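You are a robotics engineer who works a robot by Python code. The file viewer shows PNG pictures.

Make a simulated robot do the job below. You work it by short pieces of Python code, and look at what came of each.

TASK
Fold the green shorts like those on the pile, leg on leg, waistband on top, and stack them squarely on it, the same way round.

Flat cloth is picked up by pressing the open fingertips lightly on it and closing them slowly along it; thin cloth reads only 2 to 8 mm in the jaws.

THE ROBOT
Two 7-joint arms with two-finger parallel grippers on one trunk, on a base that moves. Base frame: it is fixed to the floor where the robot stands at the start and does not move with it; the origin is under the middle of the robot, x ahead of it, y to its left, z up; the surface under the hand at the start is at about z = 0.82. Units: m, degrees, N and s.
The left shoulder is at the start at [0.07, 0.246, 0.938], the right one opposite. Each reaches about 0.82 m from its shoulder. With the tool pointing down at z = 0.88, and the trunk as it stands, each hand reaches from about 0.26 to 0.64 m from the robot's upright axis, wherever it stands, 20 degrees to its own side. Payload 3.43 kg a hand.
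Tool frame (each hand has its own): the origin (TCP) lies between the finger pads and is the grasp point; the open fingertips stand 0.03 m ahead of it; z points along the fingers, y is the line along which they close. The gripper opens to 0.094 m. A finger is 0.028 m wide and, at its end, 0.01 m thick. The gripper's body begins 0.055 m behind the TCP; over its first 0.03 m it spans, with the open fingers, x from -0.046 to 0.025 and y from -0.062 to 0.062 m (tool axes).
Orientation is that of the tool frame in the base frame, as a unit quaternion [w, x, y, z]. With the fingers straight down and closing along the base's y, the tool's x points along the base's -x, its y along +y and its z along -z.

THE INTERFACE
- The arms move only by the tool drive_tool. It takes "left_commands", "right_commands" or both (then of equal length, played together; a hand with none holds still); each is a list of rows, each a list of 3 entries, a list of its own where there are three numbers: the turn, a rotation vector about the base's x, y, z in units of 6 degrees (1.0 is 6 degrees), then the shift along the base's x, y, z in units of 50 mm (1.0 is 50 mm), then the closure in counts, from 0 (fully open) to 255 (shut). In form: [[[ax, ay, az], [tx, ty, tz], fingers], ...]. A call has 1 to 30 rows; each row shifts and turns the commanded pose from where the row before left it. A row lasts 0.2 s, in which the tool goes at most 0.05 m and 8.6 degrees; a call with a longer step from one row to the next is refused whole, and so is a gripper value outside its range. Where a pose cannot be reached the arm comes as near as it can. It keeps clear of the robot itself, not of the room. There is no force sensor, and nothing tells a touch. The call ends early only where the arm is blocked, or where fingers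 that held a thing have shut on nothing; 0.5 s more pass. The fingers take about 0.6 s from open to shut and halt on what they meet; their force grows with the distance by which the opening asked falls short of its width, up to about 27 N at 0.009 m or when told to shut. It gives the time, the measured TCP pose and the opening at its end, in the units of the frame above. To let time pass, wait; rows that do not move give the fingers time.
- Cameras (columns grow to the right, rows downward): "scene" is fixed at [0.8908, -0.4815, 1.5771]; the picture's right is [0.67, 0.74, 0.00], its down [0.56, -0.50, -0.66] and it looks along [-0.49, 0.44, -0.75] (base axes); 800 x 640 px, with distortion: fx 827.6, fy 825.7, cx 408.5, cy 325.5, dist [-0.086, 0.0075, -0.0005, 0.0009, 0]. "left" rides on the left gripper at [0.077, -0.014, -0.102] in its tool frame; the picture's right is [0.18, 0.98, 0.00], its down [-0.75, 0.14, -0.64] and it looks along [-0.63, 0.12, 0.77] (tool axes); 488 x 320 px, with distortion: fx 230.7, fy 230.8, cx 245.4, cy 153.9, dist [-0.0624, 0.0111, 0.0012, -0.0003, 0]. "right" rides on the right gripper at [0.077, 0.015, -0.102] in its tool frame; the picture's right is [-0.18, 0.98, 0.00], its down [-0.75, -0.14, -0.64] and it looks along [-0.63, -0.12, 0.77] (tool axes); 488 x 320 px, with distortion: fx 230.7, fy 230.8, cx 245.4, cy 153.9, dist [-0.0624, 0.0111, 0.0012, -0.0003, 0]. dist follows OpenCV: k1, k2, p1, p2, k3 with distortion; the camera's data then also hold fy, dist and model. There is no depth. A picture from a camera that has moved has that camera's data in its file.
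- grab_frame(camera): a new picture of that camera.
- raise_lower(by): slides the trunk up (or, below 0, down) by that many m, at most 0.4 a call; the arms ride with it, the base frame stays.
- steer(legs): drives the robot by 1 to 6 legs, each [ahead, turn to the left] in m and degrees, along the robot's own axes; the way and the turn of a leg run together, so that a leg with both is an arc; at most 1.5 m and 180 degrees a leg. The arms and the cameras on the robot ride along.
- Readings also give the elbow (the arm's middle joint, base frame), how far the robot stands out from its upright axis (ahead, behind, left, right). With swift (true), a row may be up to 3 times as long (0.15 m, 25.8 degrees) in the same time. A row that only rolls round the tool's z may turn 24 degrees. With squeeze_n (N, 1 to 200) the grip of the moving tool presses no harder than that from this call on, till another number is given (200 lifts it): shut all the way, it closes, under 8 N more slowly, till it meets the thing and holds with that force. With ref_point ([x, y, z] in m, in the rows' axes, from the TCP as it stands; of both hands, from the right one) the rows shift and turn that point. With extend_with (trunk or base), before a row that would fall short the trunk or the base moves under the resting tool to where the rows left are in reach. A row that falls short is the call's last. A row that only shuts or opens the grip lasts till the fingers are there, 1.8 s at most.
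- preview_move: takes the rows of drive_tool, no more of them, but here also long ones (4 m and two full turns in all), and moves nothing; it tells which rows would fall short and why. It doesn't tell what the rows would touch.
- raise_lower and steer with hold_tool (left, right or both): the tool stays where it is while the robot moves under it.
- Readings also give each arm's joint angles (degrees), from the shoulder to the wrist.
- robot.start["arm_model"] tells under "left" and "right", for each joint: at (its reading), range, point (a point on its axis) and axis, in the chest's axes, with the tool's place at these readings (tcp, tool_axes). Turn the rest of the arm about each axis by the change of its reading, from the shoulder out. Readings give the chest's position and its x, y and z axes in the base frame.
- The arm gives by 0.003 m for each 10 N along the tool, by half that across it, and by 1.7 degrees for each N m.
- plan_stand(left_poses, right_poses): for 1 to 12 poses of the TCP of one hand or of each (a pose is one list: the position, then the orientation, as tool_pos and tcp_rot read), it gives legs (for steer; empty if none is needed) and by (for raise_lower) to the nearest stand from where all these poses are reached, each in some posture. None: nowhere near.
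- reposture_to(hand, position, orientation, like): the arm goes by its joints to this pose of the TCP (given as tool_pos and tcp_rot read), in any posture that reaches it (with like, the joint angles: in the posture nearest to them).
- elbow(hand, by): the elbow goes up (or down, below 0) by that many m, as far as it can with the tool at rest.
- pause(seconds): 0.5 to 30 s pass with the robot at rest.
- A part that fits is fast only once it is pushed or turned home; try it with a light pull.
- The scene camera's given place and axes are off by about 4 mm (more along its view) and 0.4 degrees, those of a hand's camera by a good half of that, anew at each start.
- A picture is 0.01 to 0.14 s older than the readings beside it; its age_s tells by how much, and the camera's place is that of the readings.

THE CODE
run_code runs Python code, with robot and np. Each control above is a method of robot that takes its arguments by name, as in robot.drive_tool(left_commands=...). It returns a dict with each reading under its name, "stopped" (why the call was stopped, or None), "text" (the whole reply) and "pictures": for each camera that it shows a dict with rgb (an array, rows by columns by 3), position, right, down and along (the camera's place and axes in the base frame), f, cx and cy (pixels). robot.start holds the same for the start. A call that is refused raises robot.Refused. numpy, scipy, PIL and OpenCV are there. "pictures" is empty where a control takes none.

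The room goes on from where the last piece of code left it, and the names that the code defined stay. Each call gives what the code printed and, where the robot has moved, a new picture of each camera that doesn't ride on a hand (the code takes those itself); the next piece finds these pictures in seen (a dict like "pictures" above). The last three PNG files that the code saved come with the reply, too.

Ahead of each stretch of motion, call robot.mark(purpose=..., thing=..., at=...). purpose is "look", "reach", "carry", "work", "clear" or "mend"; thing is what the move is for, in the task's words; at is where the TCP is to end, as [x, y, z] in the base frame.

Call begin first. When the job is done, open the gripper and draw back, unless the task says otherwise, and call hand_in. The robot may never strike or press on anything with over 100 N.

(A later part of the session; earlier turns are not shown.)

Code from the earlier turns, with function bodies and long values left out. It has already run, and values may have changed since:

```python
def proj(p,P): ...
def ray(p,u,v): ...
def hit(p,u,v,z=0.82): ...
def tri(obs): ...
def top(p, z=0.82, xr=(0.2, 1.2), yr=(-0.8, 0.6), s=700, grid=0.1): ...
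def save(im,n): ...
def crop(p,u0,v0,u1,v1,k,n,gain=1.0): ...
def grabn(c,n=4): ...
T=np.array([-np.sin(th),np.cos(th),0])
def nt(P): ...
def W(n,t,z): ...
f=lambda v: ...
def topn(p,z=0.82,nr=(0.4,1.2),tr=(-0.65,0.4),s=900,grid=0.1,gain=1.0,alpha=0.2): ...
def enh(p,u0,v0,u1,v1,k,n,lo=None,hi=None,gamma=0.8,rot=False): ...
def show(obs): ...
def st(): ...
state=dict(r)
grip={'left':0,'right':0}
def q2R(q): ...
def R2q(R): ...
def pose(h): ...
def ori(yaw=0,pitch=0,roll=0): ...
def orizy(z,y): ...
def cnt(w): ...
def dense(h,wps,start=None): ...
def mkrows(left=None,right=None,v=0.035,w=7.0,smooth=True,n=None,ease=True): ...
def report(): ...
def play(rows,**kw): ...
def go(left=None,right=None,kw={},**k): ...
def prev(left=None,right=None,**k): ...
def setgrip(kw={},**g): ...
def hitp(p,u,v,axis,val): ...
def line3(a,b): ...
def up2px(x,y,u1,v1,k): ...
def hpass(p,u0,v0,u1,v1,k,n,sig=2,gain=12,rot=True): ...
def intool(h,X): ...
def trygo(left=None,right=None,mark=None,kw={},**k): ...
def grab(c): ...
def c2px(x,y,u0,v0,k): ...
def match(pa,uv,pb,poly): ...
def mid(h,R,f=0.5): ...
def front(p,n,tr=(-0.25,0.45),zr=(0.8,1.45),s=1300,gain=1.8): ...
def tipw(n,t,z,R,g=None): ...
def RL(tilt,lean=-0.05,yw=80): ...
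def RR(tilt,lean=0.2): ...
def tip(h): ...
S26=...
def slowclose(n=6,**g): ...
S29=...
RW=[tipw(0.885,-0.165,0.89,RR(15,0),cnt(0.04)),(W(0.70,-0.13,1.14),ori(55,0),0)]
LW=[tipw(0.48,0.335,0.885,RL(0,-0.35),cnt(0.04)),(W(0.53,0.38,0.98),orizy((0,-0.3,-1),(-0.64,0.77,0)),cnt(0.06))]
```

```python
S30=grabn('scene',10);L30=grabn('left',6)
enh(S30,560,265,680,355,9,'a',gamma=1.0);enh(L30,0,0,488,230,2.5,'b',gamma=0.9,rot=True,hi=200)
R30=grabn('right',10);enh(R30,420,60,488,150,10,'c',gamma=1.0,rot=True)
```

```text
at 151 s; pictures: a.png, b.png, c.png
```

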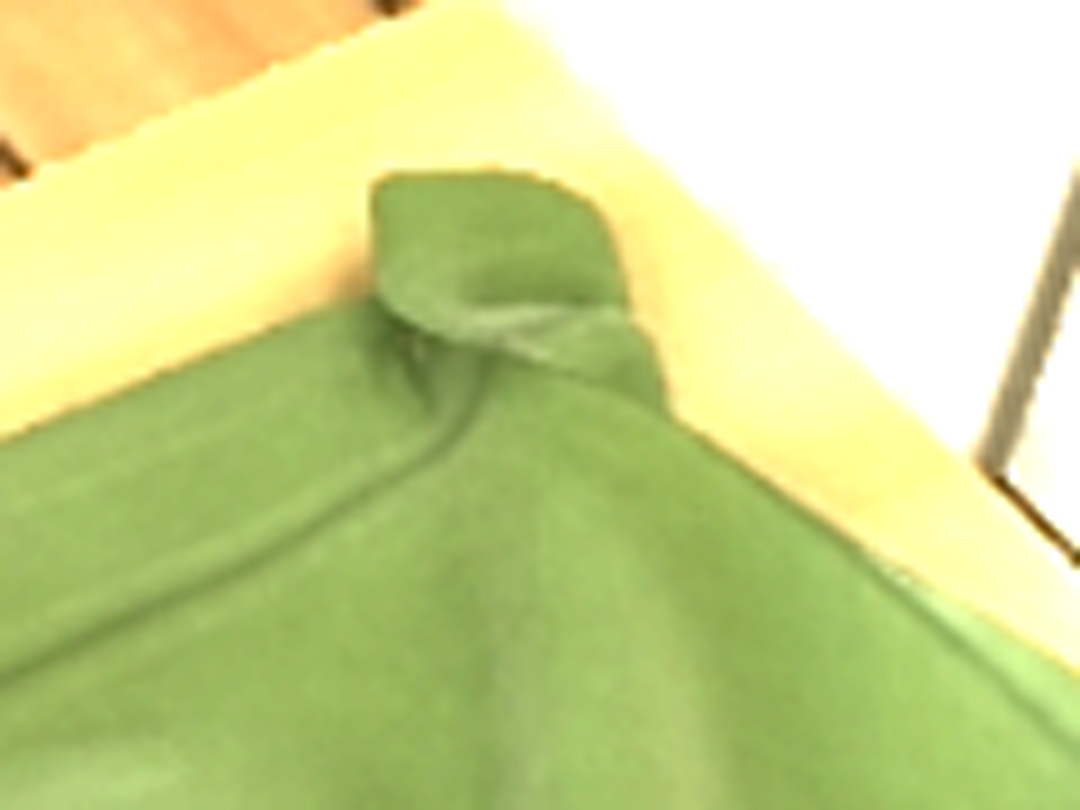

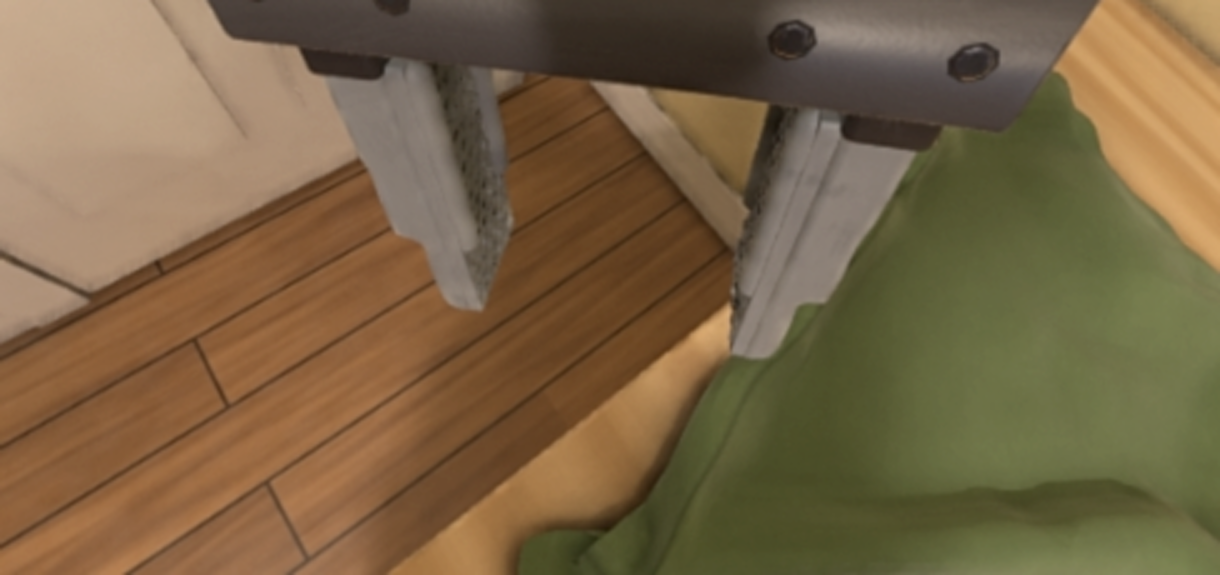

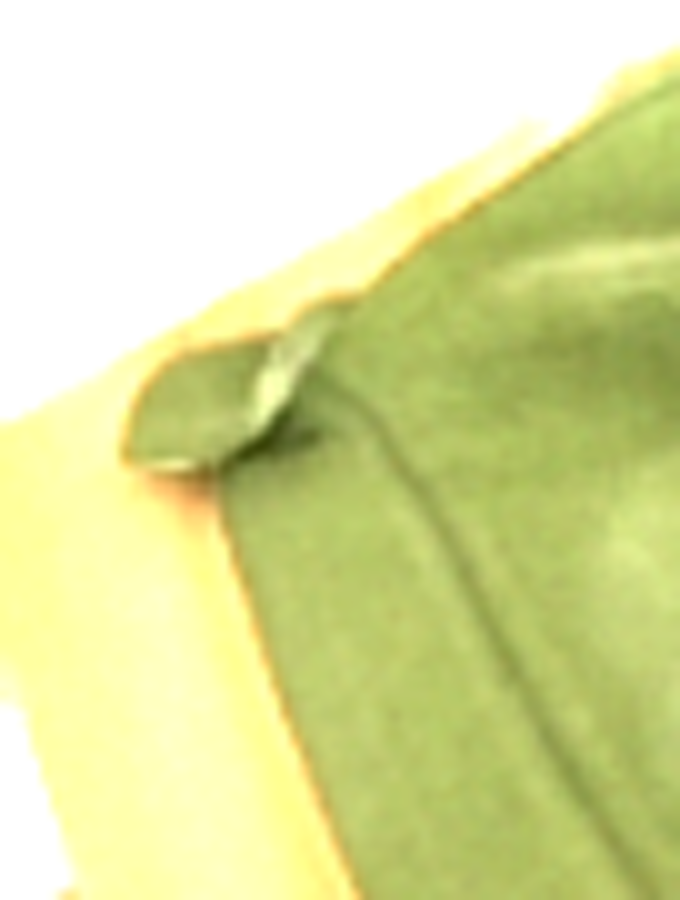

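```python
enh(S29,355,350,475,500,7,'a',gamma=1.0)
enh(S26,345,340,465,490,7,'b',gamma=1.0)
hpass(S30,380,280,800,640,2.5,'c',sig=3,gain=14,rot=False)
```

```text
at 151 s; pictures: a.png, b.png, c.png
```

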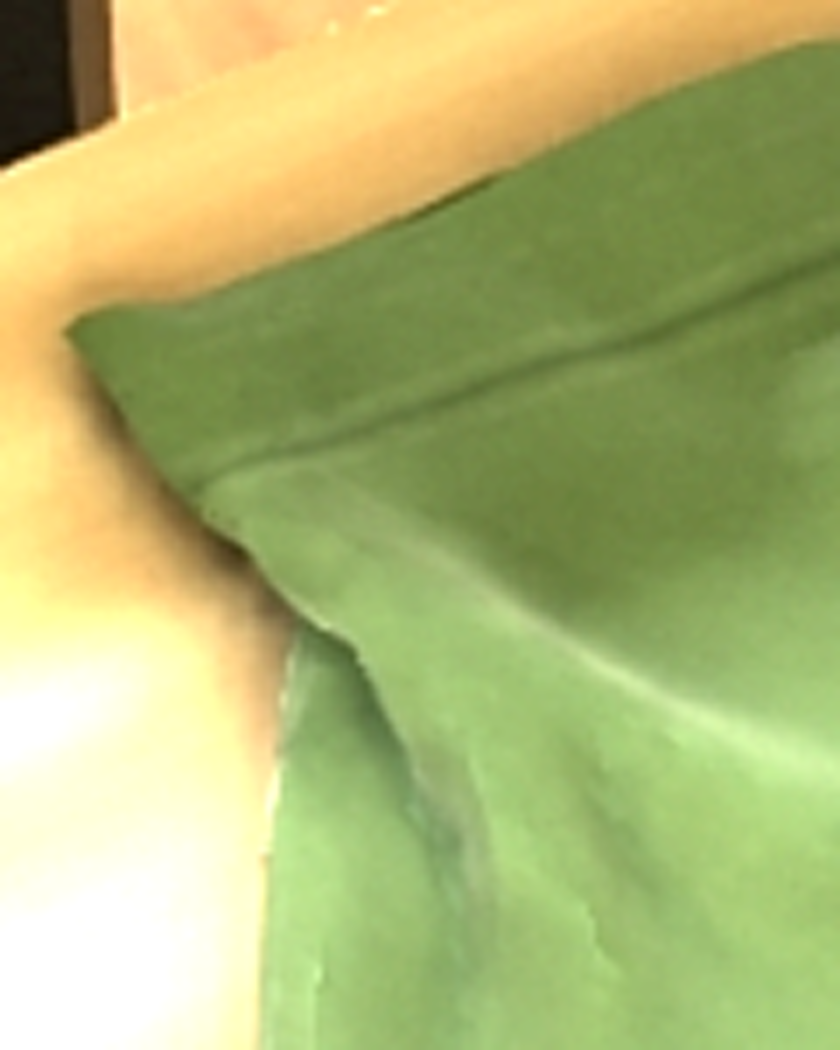

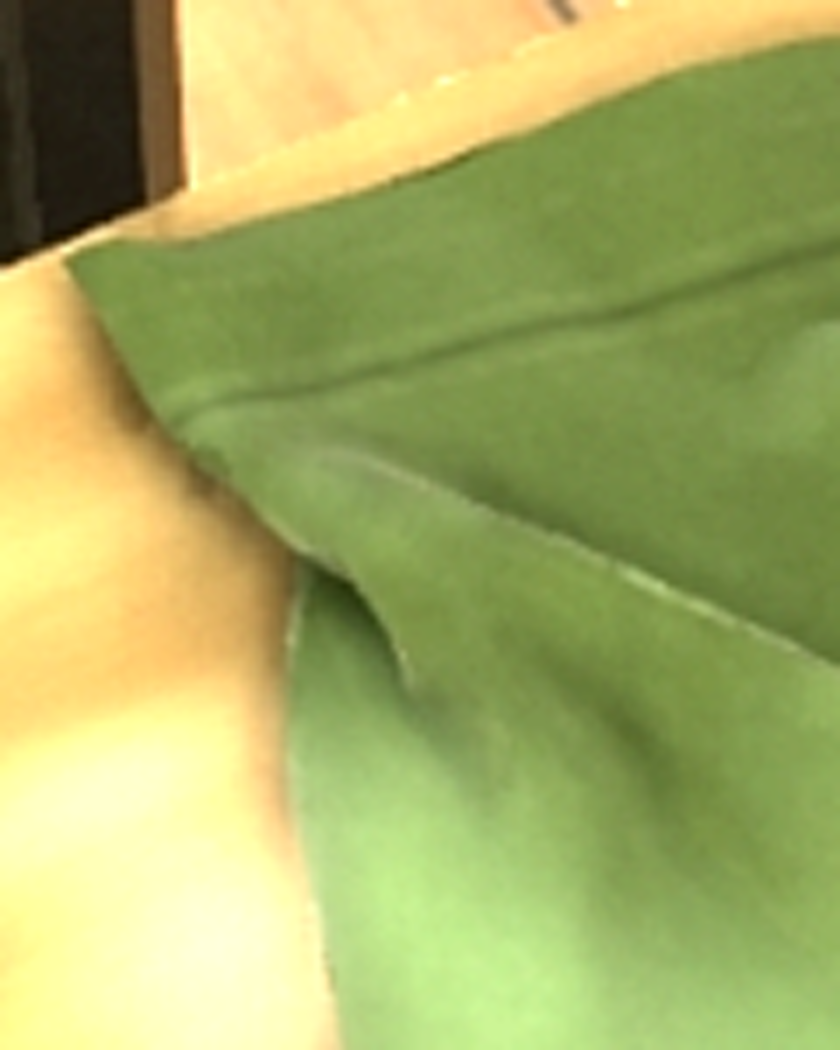

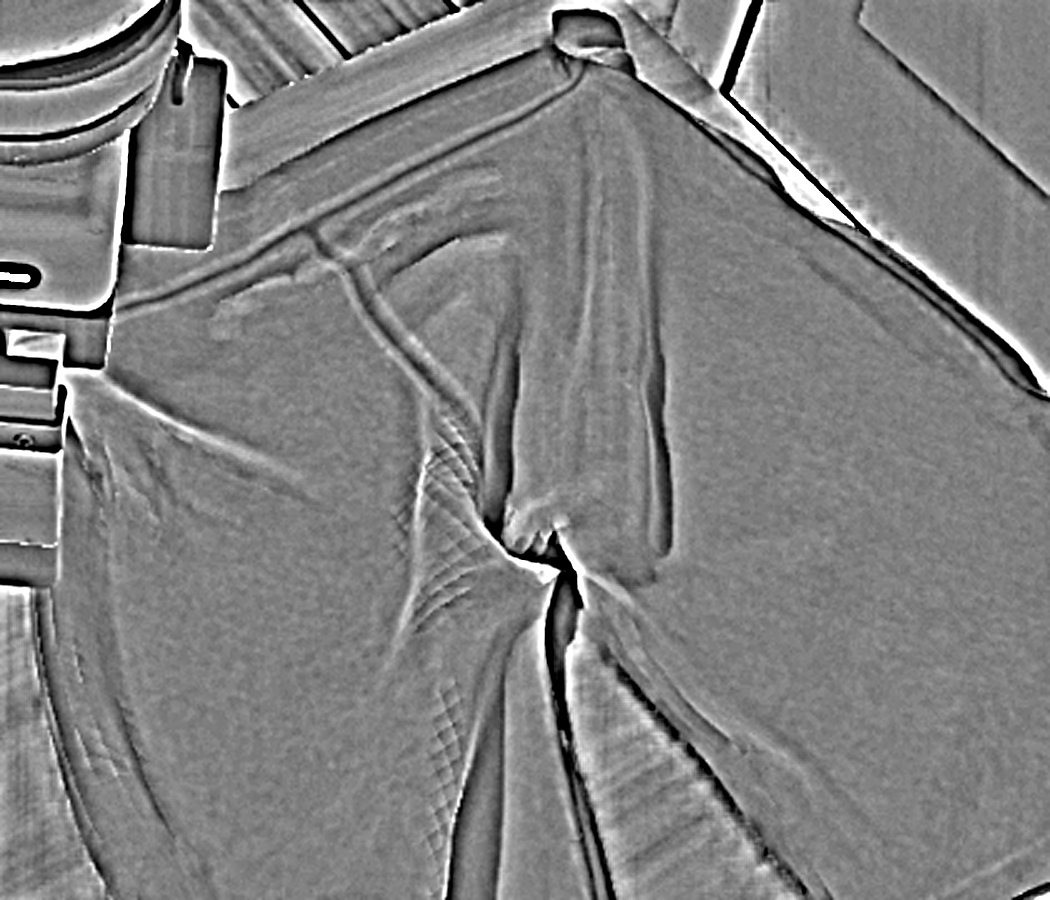

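```python
show([(S30,*c2px(375,180,560,265,9)),(R30,*up2px(125,460,488,150,10))])
show([(S30,*c2px(590,200,560,265,9)),(R30,*up2px(175,355,488,150,10)),(L30,*up2px(522,545,488,230,2.5))])
show([(S30,*c2px(460,325,560,265,9)),(R30,*up2px(262,425,488,150,10))])
show([(S30,*c2px(635,315,560,265,9)),(R30,*up2px(320,305,488,150,10))])
show([(S30,*c2px(375,295,560,265,9)),(R30,*up2px(220,470,488,150,10))])
show([(S30,506,372),(R30,*up2px(180,440,488,230,2.5))])
for q in [(375,180),(500,172),(600,210),(385,295),(460,325),(625,305)]:
    print(q,[nt(hit(S30,*c2px(*q,560,265,9),z)) for z in (0.83,0.845)])
```

```text
[0.4642 0.2866 0.8376] [array([-0. ,  1.1]), array([0.9, 0.1])]
[0.4743 0.321  0.8255] [array([0.9, 1.2]), array([0.3, 0.3]), array([ 0.8, -1.9])]
[0.4827 0.29   0.824 ] [array([-0.1,  0.9]), array([0.7, 0.1])]
[0.5034 0.301  0.8367] [array([-0.3,  2.6]), array([1.8, 0.4])]
[0.4746 0.2807 0.8275] [array([-0.1,  0.8]), array([0.6, 0.1])]
[0.5121 0.1141 0.82  ] [array([-0.7,  1.8]), array([1.2, 0.5])]
(375, 180) [array([0.4574, 0.2936, 0.83  ]), array([0.4678, 0.2823, 0.845 ])]
(500, 172) [array([0.4647, 0.31  , 0.83  ]), array([0.475 , 0.2985, 0.845 ])]
(600, 210) [array([0.4774, 0.3178, 0.83  ]), array([0.4874, 0.3061, 0.845 ])]
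(385, 295) [array([0.4758, 0.2811, 0.83  ]), array([0.4859, 0.2701, 0.845 ])]
(460, 325) [array([0.4854, 0.2867, 0.83  ]), array([0.4953, 0.2756, 0.845 ])]
(625, 305) [array([0.4935, 0.3092, 0.83  ]), array([0.5032, 0.2977, 0.845 ])]
at 151 s; pictures: none, as the robot has not moved
```

```python
robot.mark(purpose="reach",thing="waistband of the green shorts",at=list(W(0.52,0.25,0.86)))
state.update(robot.raise_lower(by=0.06))
Rl=RL(0,-0.10,90)
LW=[tipw(0.525,0.27,0.90,Rl,cnt(0.06)),tipw(0.522,0.245,0.84,Rl,cnt(0.06))]
RW=[(W(0.56,-0.12,1.03),ori(72,0),0),(W(0.49,-0.10,0.93),ori(80,0),cnt(0.08))]
if trygo(LW,RW,None,v=0.035,w=7):
    R31=grabn('right',4);S31=grabn('scene',4);L31=grabn('left',4)
    enh(R31,0,0,488,230,2.5,'c',gamma=0.9,rot=True,hi=200);enh(L31,0,0,488,230,2.5,'b',gamma=0.9,rot=True,hi=200)
    save(topn(S31,0.825,(0.4,0.9),(-0.3,0.45),1300,0.05,1.7),'a')
```

```text
left [0.5225 0.2481 0.8703] z [ 0.   -0.1  -0.99] y [-1.  0. -0.] w 0.0592 j [130.4, 46.8, 16.3, 134.3, -84.9, -42.7, 172.4] el [0.43 0.47 1.31]
right [ 0.4907 -0.1005  0.9306] z [-0.01  0.   -1.  ] y [-0.98  0.17  0.01] w 0.0789 j [95.0, 48.9, 68.9, 139.0, -73.9, -90.6, 37.5] el [ 0.47 -0.42  1.21]
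t 155.7 chest [0.1861 0.0212 1.198 ] stopped None
at 156 s; pictures: scene, c.png, b.png, a.png
```

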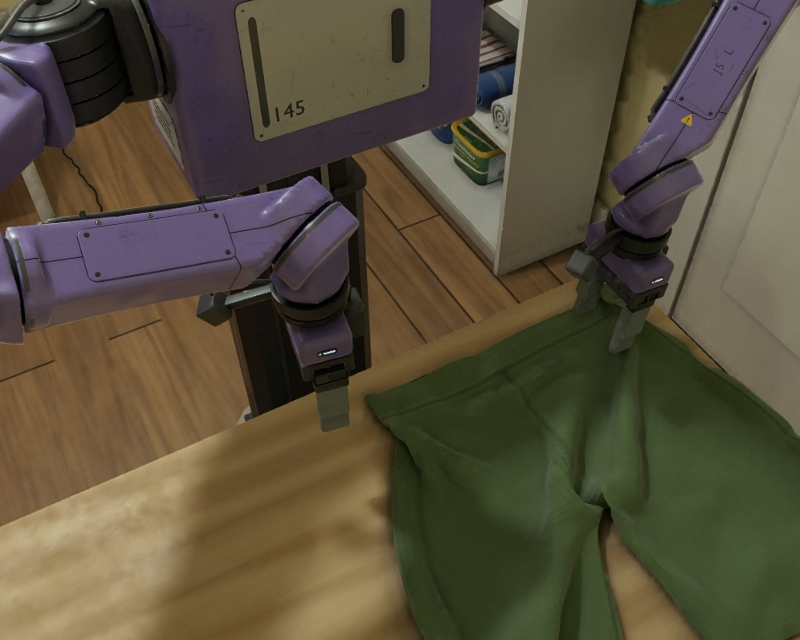

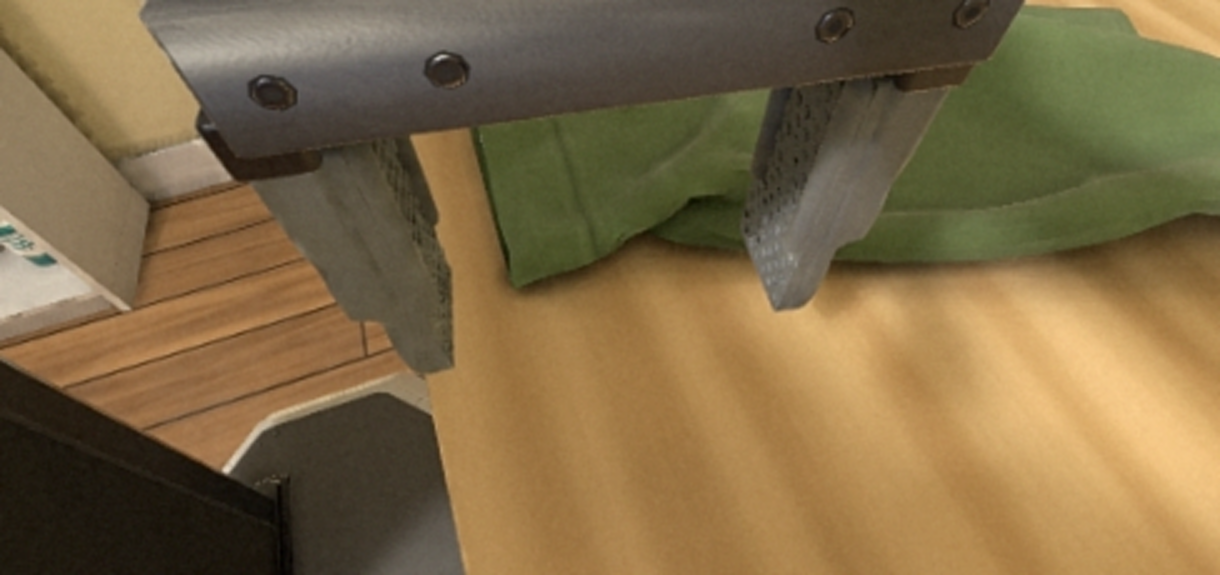

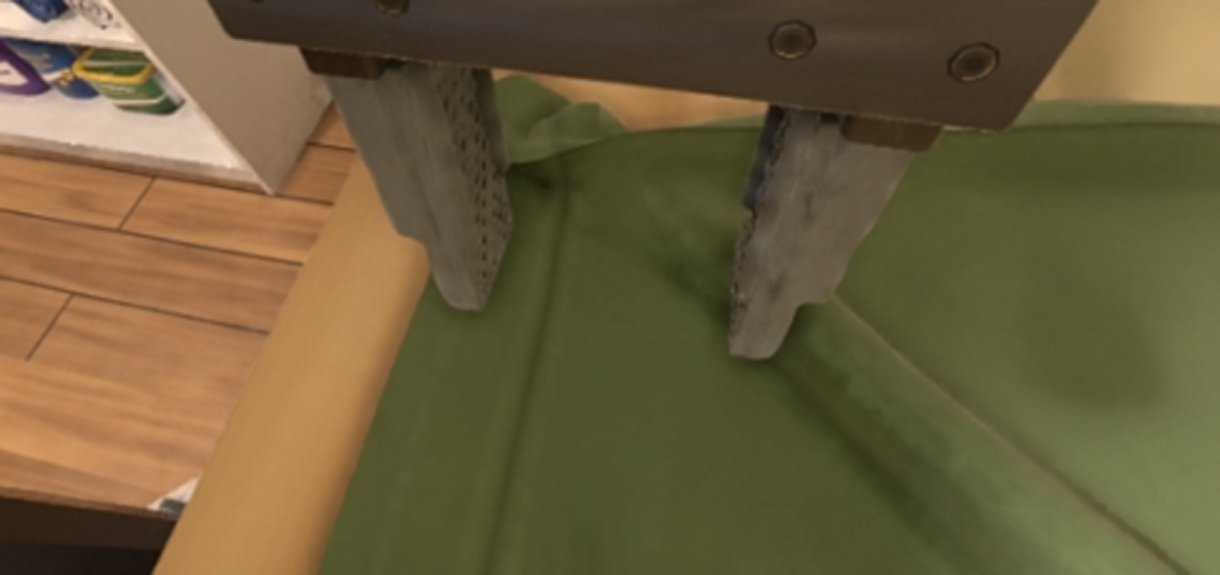

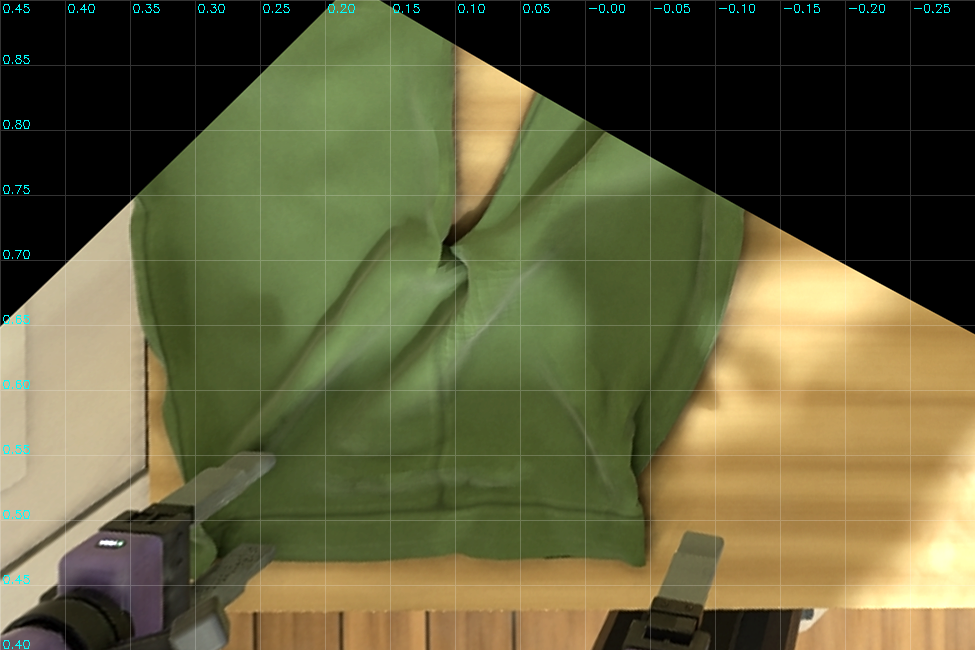

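```python
Rl=RL(0,-0.08,86)
LW=[tipw(0.522,0.245,0.8245,Rl),tipw(0.522,0.275,0.8245,Rl)]
if trygo(LW,None,("work","waistband of the green shorts",LW[-1][0]),v=0.008,smooth=False,ease=False):
    R32=grabn('right',4);S32=grabn('scene',4);L32=grabn('left',4)
    enh(R32,0,0,488,230,2.5,'c',gamma=0.9,rot=True,hi=200);enh(L32,0,0,488,230,2.5,'b',gamma=0.9,rot=True,hi=200)
    save(topn(S32,0.825,(0.4,0.9),(-0.3,0.45),1300,0.05,1.7),'a')
```

```text
left [0.5216 0.2764 0.8551] z [-0.   -0.08 -1.  ] y [-1.    0.07 -0.01] w 0.0592 j [130.5, 49.8, 12.1, 132.7, -87.1, -42.5, 164.9] el [0.42 0.48 1.3 ]
right [ 0.4905 -0.1002  0.9309] z [-0.01  0.   -1.  ] y [-0.98  0.17  0.01] w 0.0789 j [95.1, 49.0, 69.0, 139.0, -73.8, -90.6, 37.5] el [ 0.47 -0.42  1.21]
t 157.4 chest [0.1859 0.0217 1.1977] stopped None
at 157 s; pictures: scene, c.png, b.png, a.png
```

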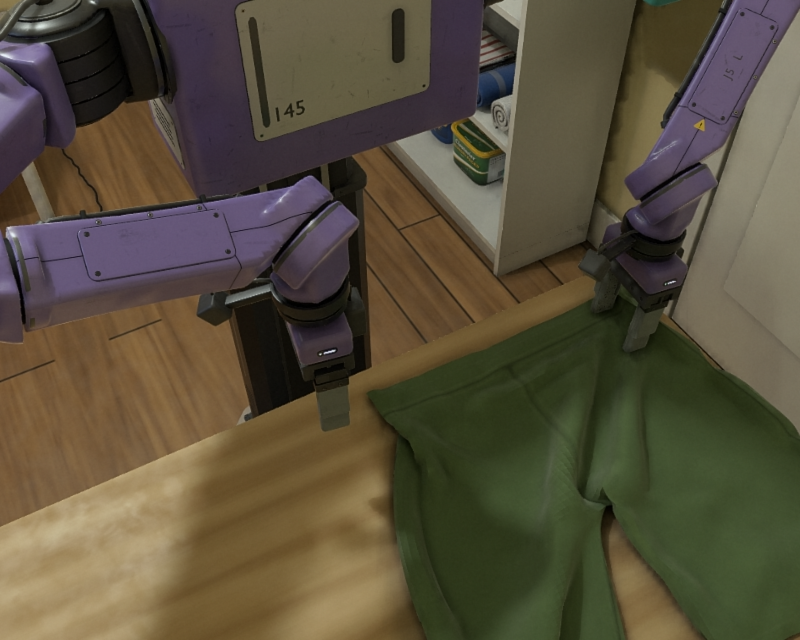

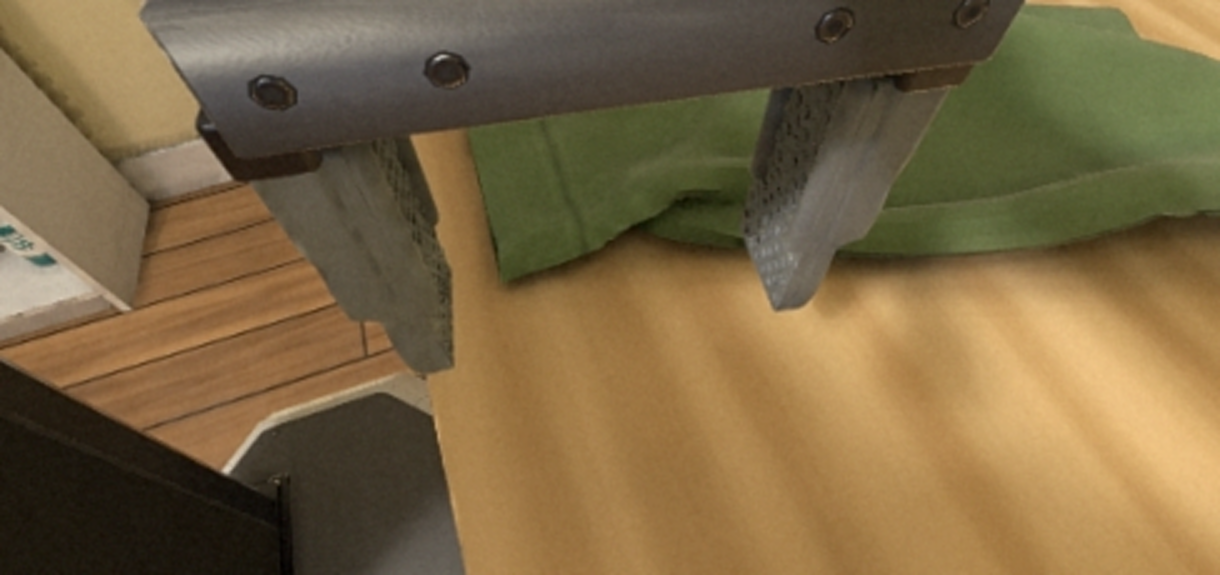

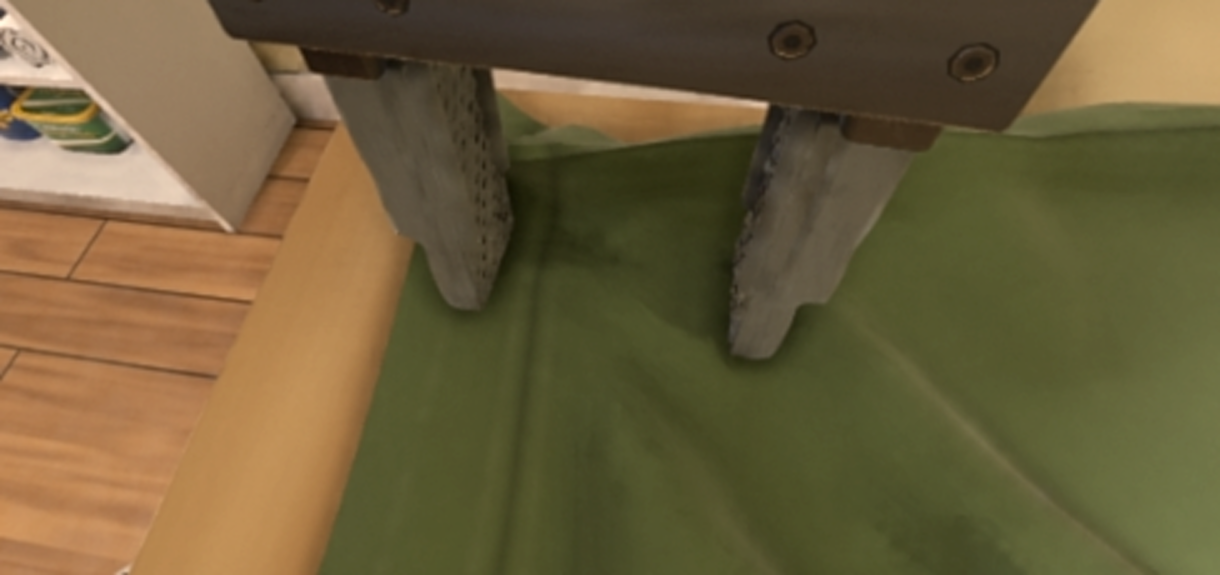

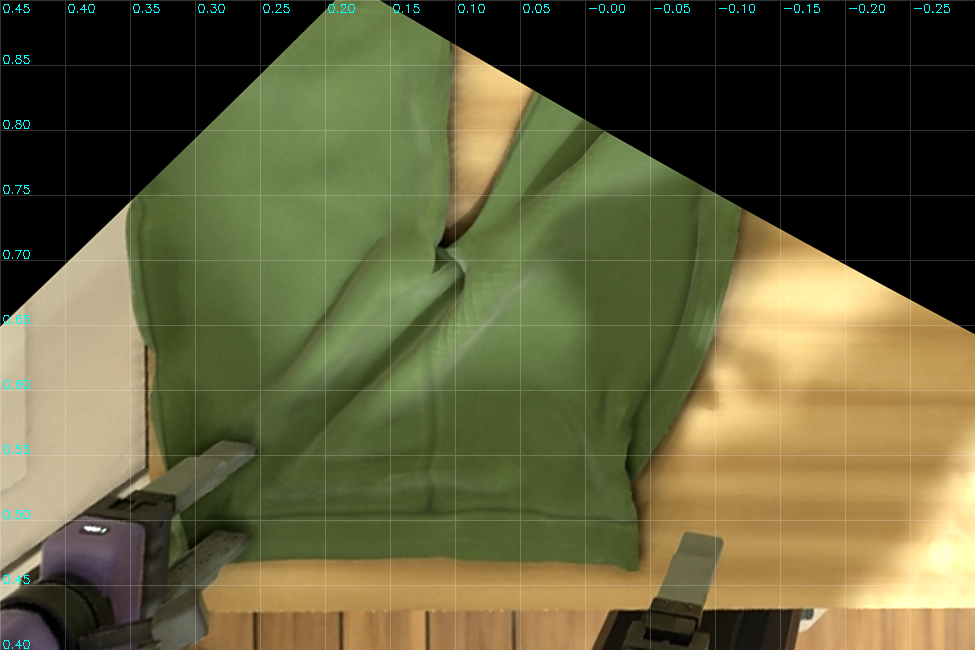

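```python
LW=[tipw(0.522,0.274,0.8222,Rl),tipw(0.522,0.299,0.8222,Rl)]
rows=mkrows(LW[:1],None,n=1);rows2=[[[0,0,0],list(0.025*T/4/0.05),grip['left']]]*4
robot.mark(purpose="work",thing="waistband of the green shorts",at=list(LW[-1][0]))
play({'left':rows['left']+rows2})
R33=grabn('right',4);S33=grabn('scene',4);L33=grabn('left',4)
enh(R33,0,0,488,230,2.5,'c',gamma=0.9,rot=True,hi=200);enh(L33,0,0,488,230,2.5,'b',gamma=0.9,rot=True,hi=200)
save(topn(S33,0.825,(0.4,0.9),(-0.3,0.45),1300,0.05,1.7),'a')
```

```text
left [0.5222 0.3009 0.8541] z [-0.   -0.08 -1.  ] y [-1.    0.07 -0.01] w 0.0592 j [134.3, 53.0, 7.0, 131.7, -85.4, -42.3, 158.2] el [0.4 0.5 1.3]
right [ 0.4903 -0.1006  0.9309] z [-0.  0. -1.] y [-0.98  0.17  0.  ] w 0.0789 j [95.1, 49.0, 68.9, 139.0, -73.8, -90.6, 37.5] el [ 0.47 -0.42  1.21]
t 158.9 chest [0.1855 0.0211 1.1977] stopped None
at 159 s; pictures: scene, c.png, b.png, a.png
```

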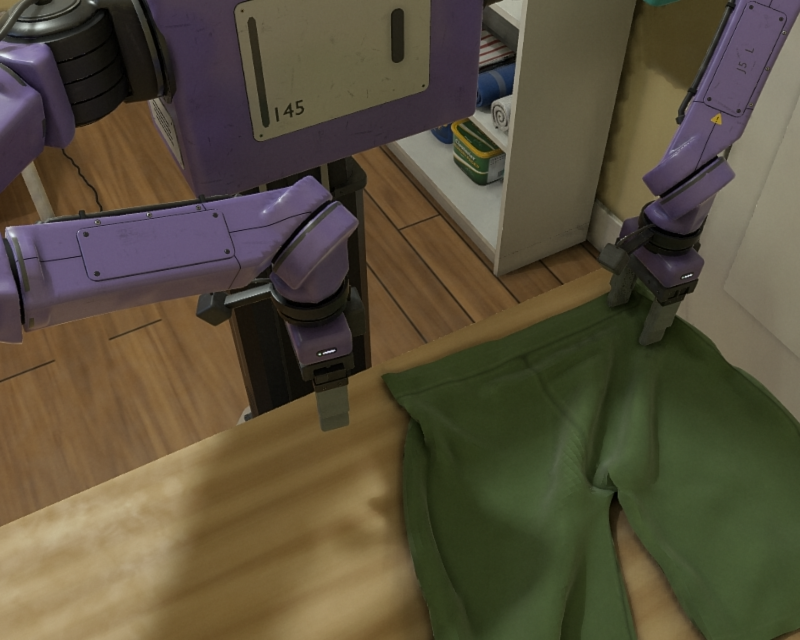

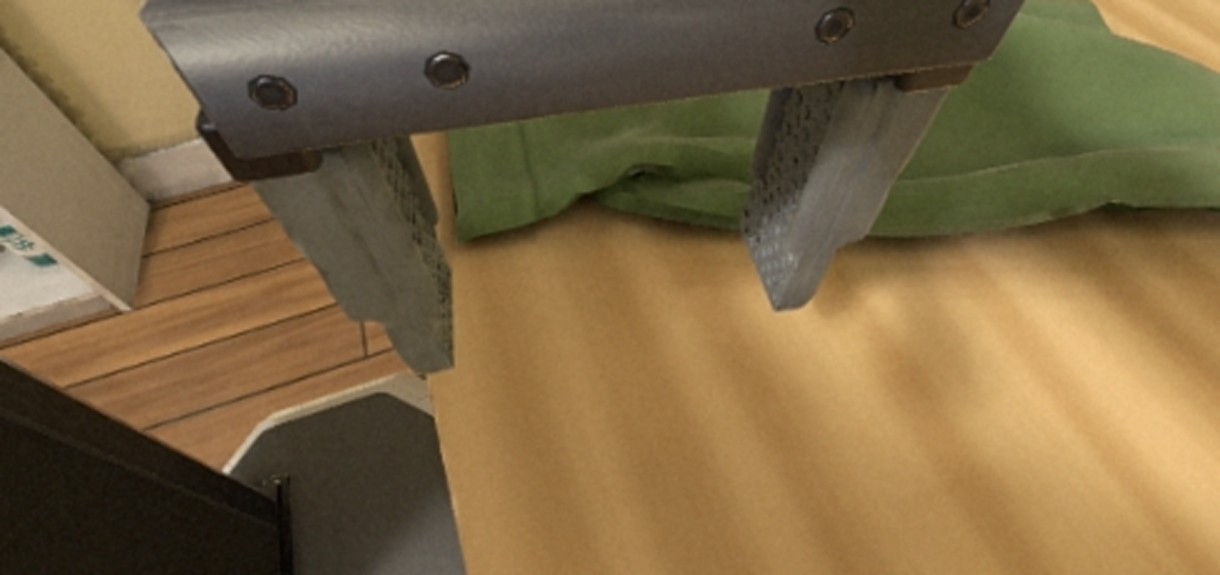

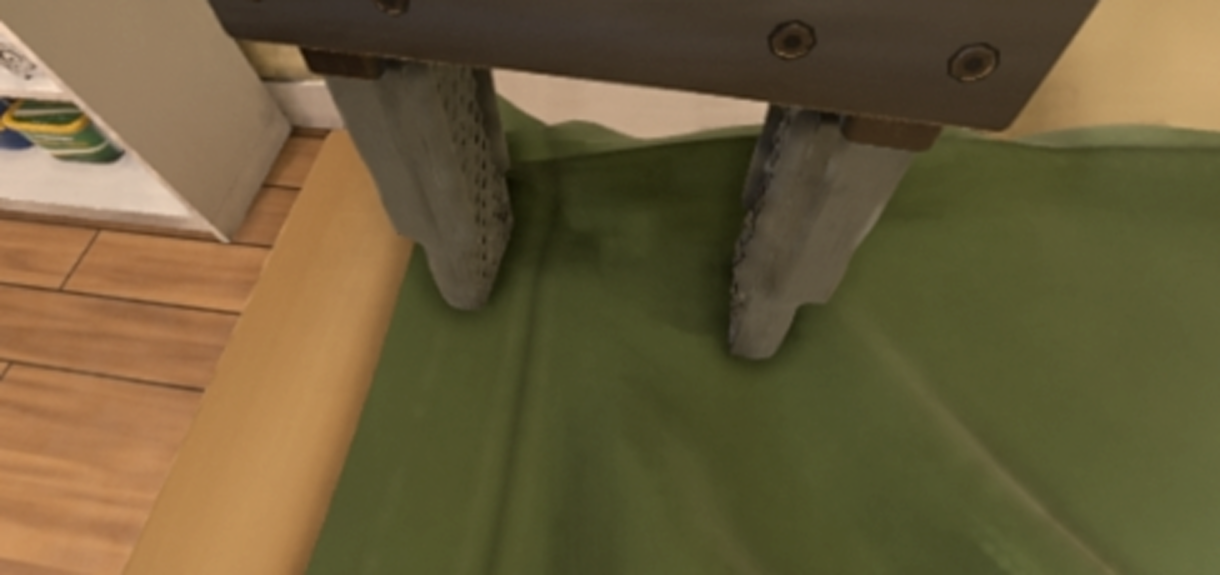

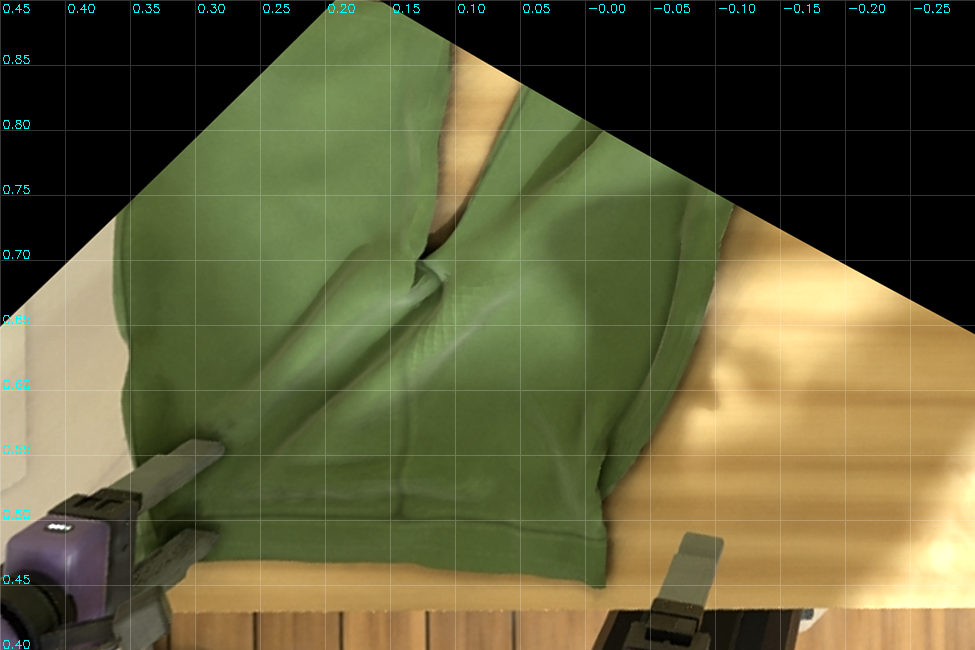

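```python
def closerows(h,c,n=6):
    # a hair of motion keeps each row at 0.2 s, so that the jaws close evenly
    gs=np.linspace(grip[h],c,n+1)[1:]
    return [[[0,0,0],[0,0,0.002*(-1)**i],float(round(x))] for i,x in enumerate(gs)]+[[[0,0,0],[0,0,0],float(c)]]
Rr=ori(178,0)
RW=[(W(0.478,-0.02,0.91),ori(150,0),cnt(0.07)),tipw(0.471,0.012,0.855,Rr,cnt(0.07)),tipw(0.471,0.012,0.8222,Rr,cnt(0.07))]
if trygo(None,RW,("reach","waistband of the green shorts",RW[-1][0]),v=0.02,w=8):
    a=enh(grab('right'),0,0,488,230,2,None,gamma=0.9,rot=True,hi=200)
    robot.mark(purpose="work",thing="waistband of the green shorts",at=list(RW[-1][0]))
    play({'right':closerows('right',255)})
    b=enh(grab('right'),0,0,488,230,2,None,gamma=0.9,rot=True,hi=200);save(np.vstack([a,b]),'a')
```

```text
left [0.5222 0.3012 0.8541] z [-0.   -0.08 -1.  ] y [-1.    0.07 -0.  ] w 0.0592 j [134.3, 53.0, 7.0, 131.7, -85.5, -42.3, 158.3] el [0.4 0.5 1.3]
right [0.4714 0.012  0.8535] z [ 0.  0. -1.] y [-0.04 -1.    0.  ] w 0.0698 j [77.4, 22.2, 71.7, 122.1, -85.1, -92.4, -45.9] el [ 0.53 -0.31  1.13]
t 162.4 chest [0.1854 0.021  1.1979] stopped None
left [0.5222 0.3011 0.8541] z [-0.   -0.08 -1.  ] y [-1.    0.07 -0.01] w 0.0592 j [134.3, 53.0, 7.0, 131.7, -85.4, -42.2, 158.3] el [0.4 0.5 1.3]
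right [0.471  0.0135 0.8536] z [ 0.  0. -1.] y [-0.04 -1.   -0.  ] w 0.0087 j [77.5, 22.1, 71.6, 122.2, -85.4, -92.0, -46.0] el [ 0.53 -0.31  1.13]
t 165.3 chest [0.1854 0.0215 1.1978] stopped None
at 165 s; pictures: scene, a.png
```

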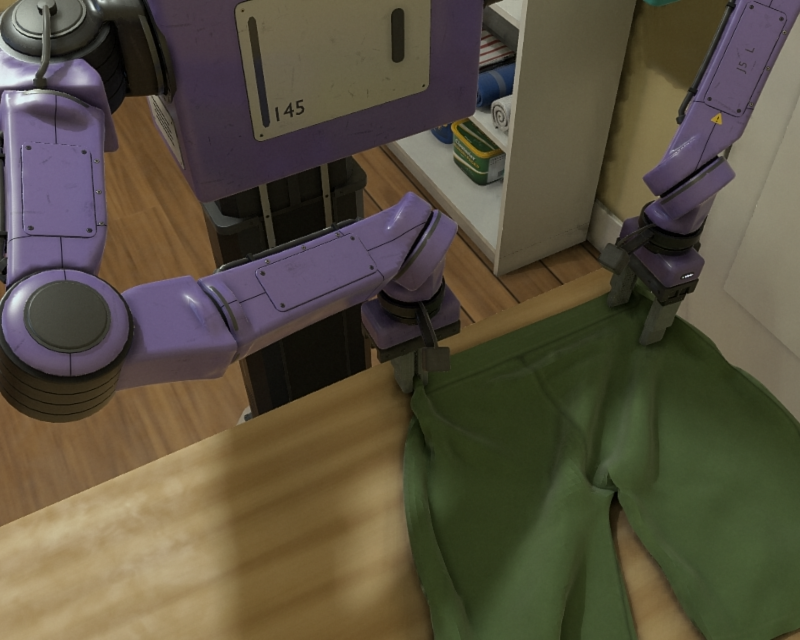

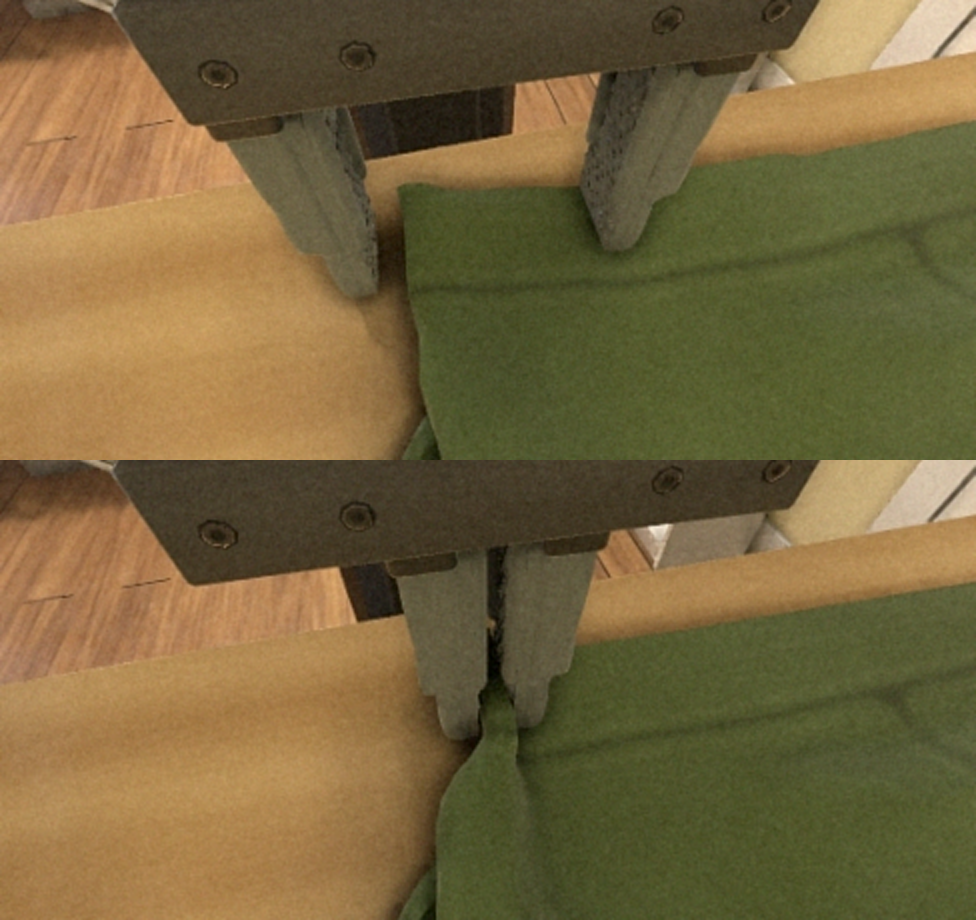

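```python
LW=[tipw(0.514,0.299,0.8285,Rl),tipw(0.512,0.345,0.8275,Rl),tipw(0.512,0.375,0.8275,Rl),tipw(0.52,0.40,0.86,RL(0,-0.15,75))]
if trygo(LW,None,("work","curled waistband corner of the green shorts",LW[-1][0]),v=0.012,smooth=False):
    S34=grabn('scene',4);L34=grabn('left',4)
    enh(S34,580,230,740,380,6,'a',gamma=1.0);enh(L34,0,0,488,230,2.5,'b',gamma=0.9,rot=True,hi=200)
```

```text
left [0.5201 0.4059 0.8867] z [-0.   -0.14 -0.99] y [-0.97  0.25 -0.04] w 0.0593 j [165.4, 58.4, -24.6, 126.9, -61.7, -42.7, 108.5] el [0.32 0.52 1.33]
right [0.4714 0.0131 0.8536] z [ 0.  0. -1.] y [-0.03 -1.   -0.  ] w 0.0086 j [77.6, 22.0, 71.4, 122.2, -85.3, -92.2, -45.8] el [ 0.53 -0.31  1.13]
t 168.3 chest [0.1858 0.0221 1.1979] stopped None
at 168 s; pictures: scene, a.png, b.png
```

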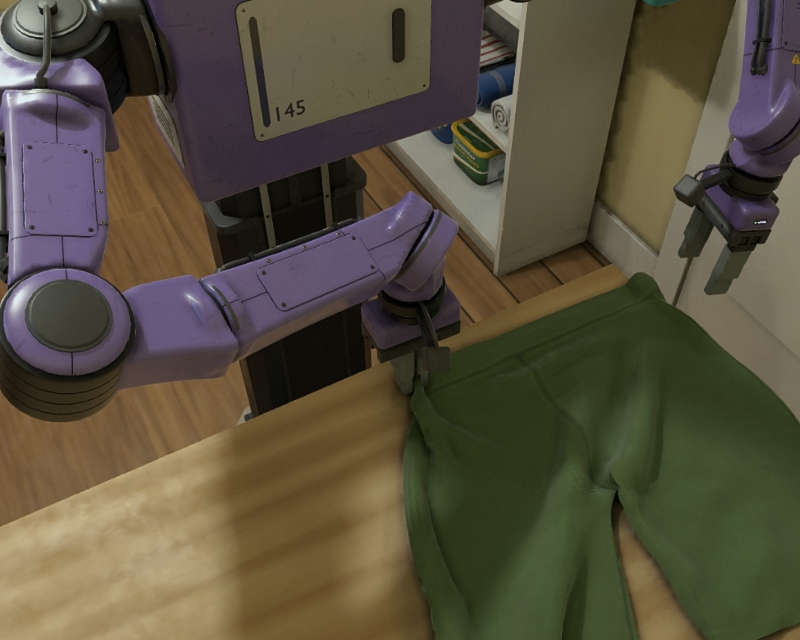

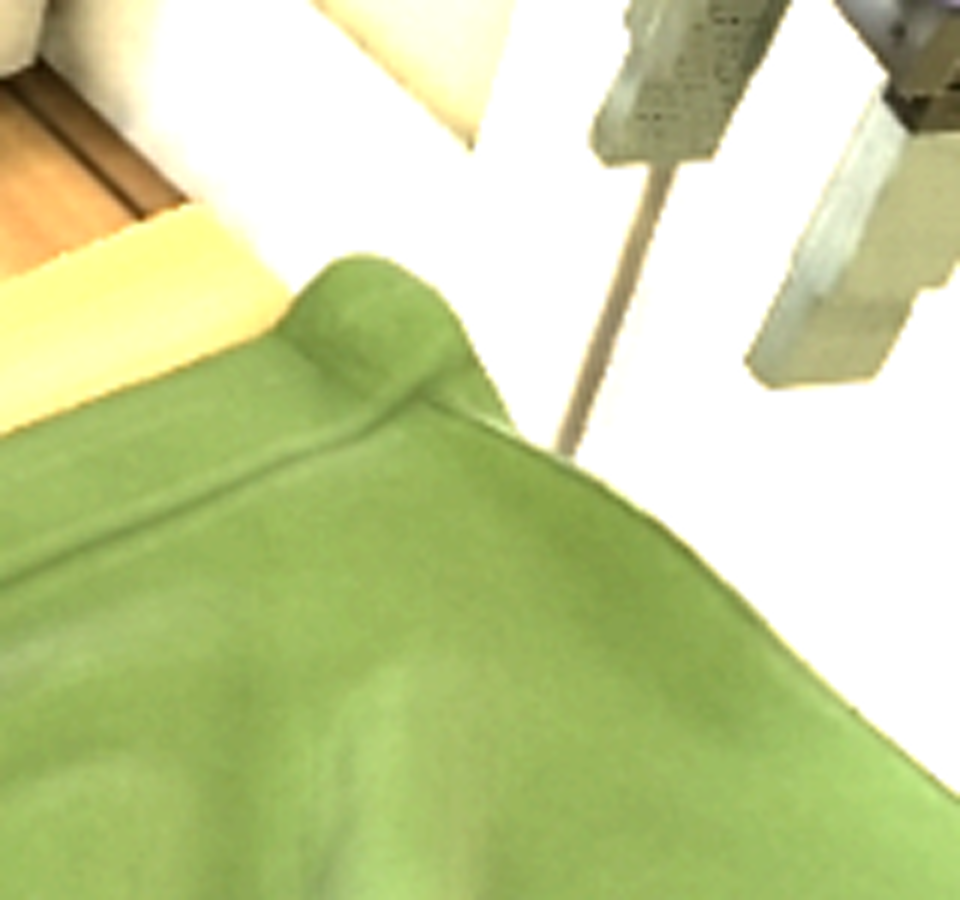

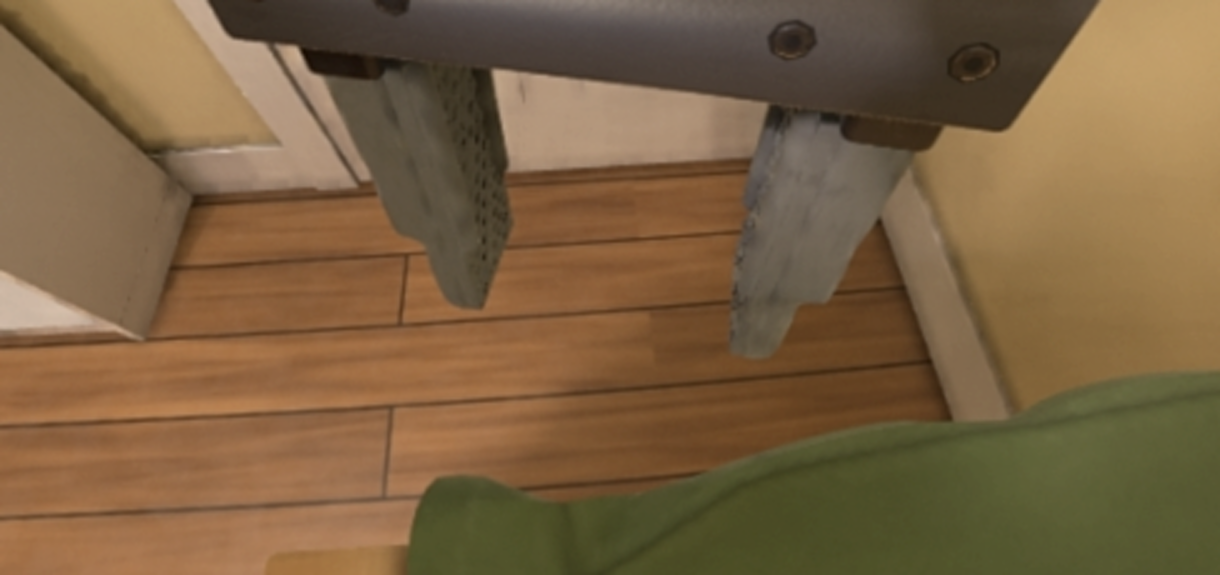

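```python
RW=[(W(0.53,0.05,1.03),ori(160,3)),(W(0.61,0.05,1.27),ori(125,15)),(W(0.65,0.0,1.50),ori(90,42))]
LW=[(W(0.56,0.44,1.0),ori(25,5)),(W(0.60,0.40,1.10),ori(-35,30)),(W(0.63,0.28,1.16),ori(-85,72),cnt(0.04))]
if trygo(LW,RW,("work","green shorts",RW[-1][0]),v=0.035,w=7.5):
    state.update(robot.pause(seconds=1.5))
    L35=grab('left');enh(L35,0,0,488,230,2.5,'b',gamma=0.9,rot=True)
```

```text
left [0.6297 0.2804 1.1606] z [ 0.08 -0.95 -0.31] y [ 1.    0.09 -0.  ] w 0.0403 j [160.7, 22.2, -20.9, 110.5, 84.1, -100.9, -104.5] el [0.37 0.39 1.44]
right [ 6.5040e-01 -8.0000e-04  1.4989e+00] z [-0.    0.67 -0.74] y [-1. -0.  0.] w 0.0041 j [137.6, 14.4, 91.6, 44.2, 11.2, -122.8, 7.3] el [ 0.45 -0.27  1.41]
t 174.1 chest [0.1862 0.022  1.1978] stopped None
at 176 s; pictures: scene, b.png
```

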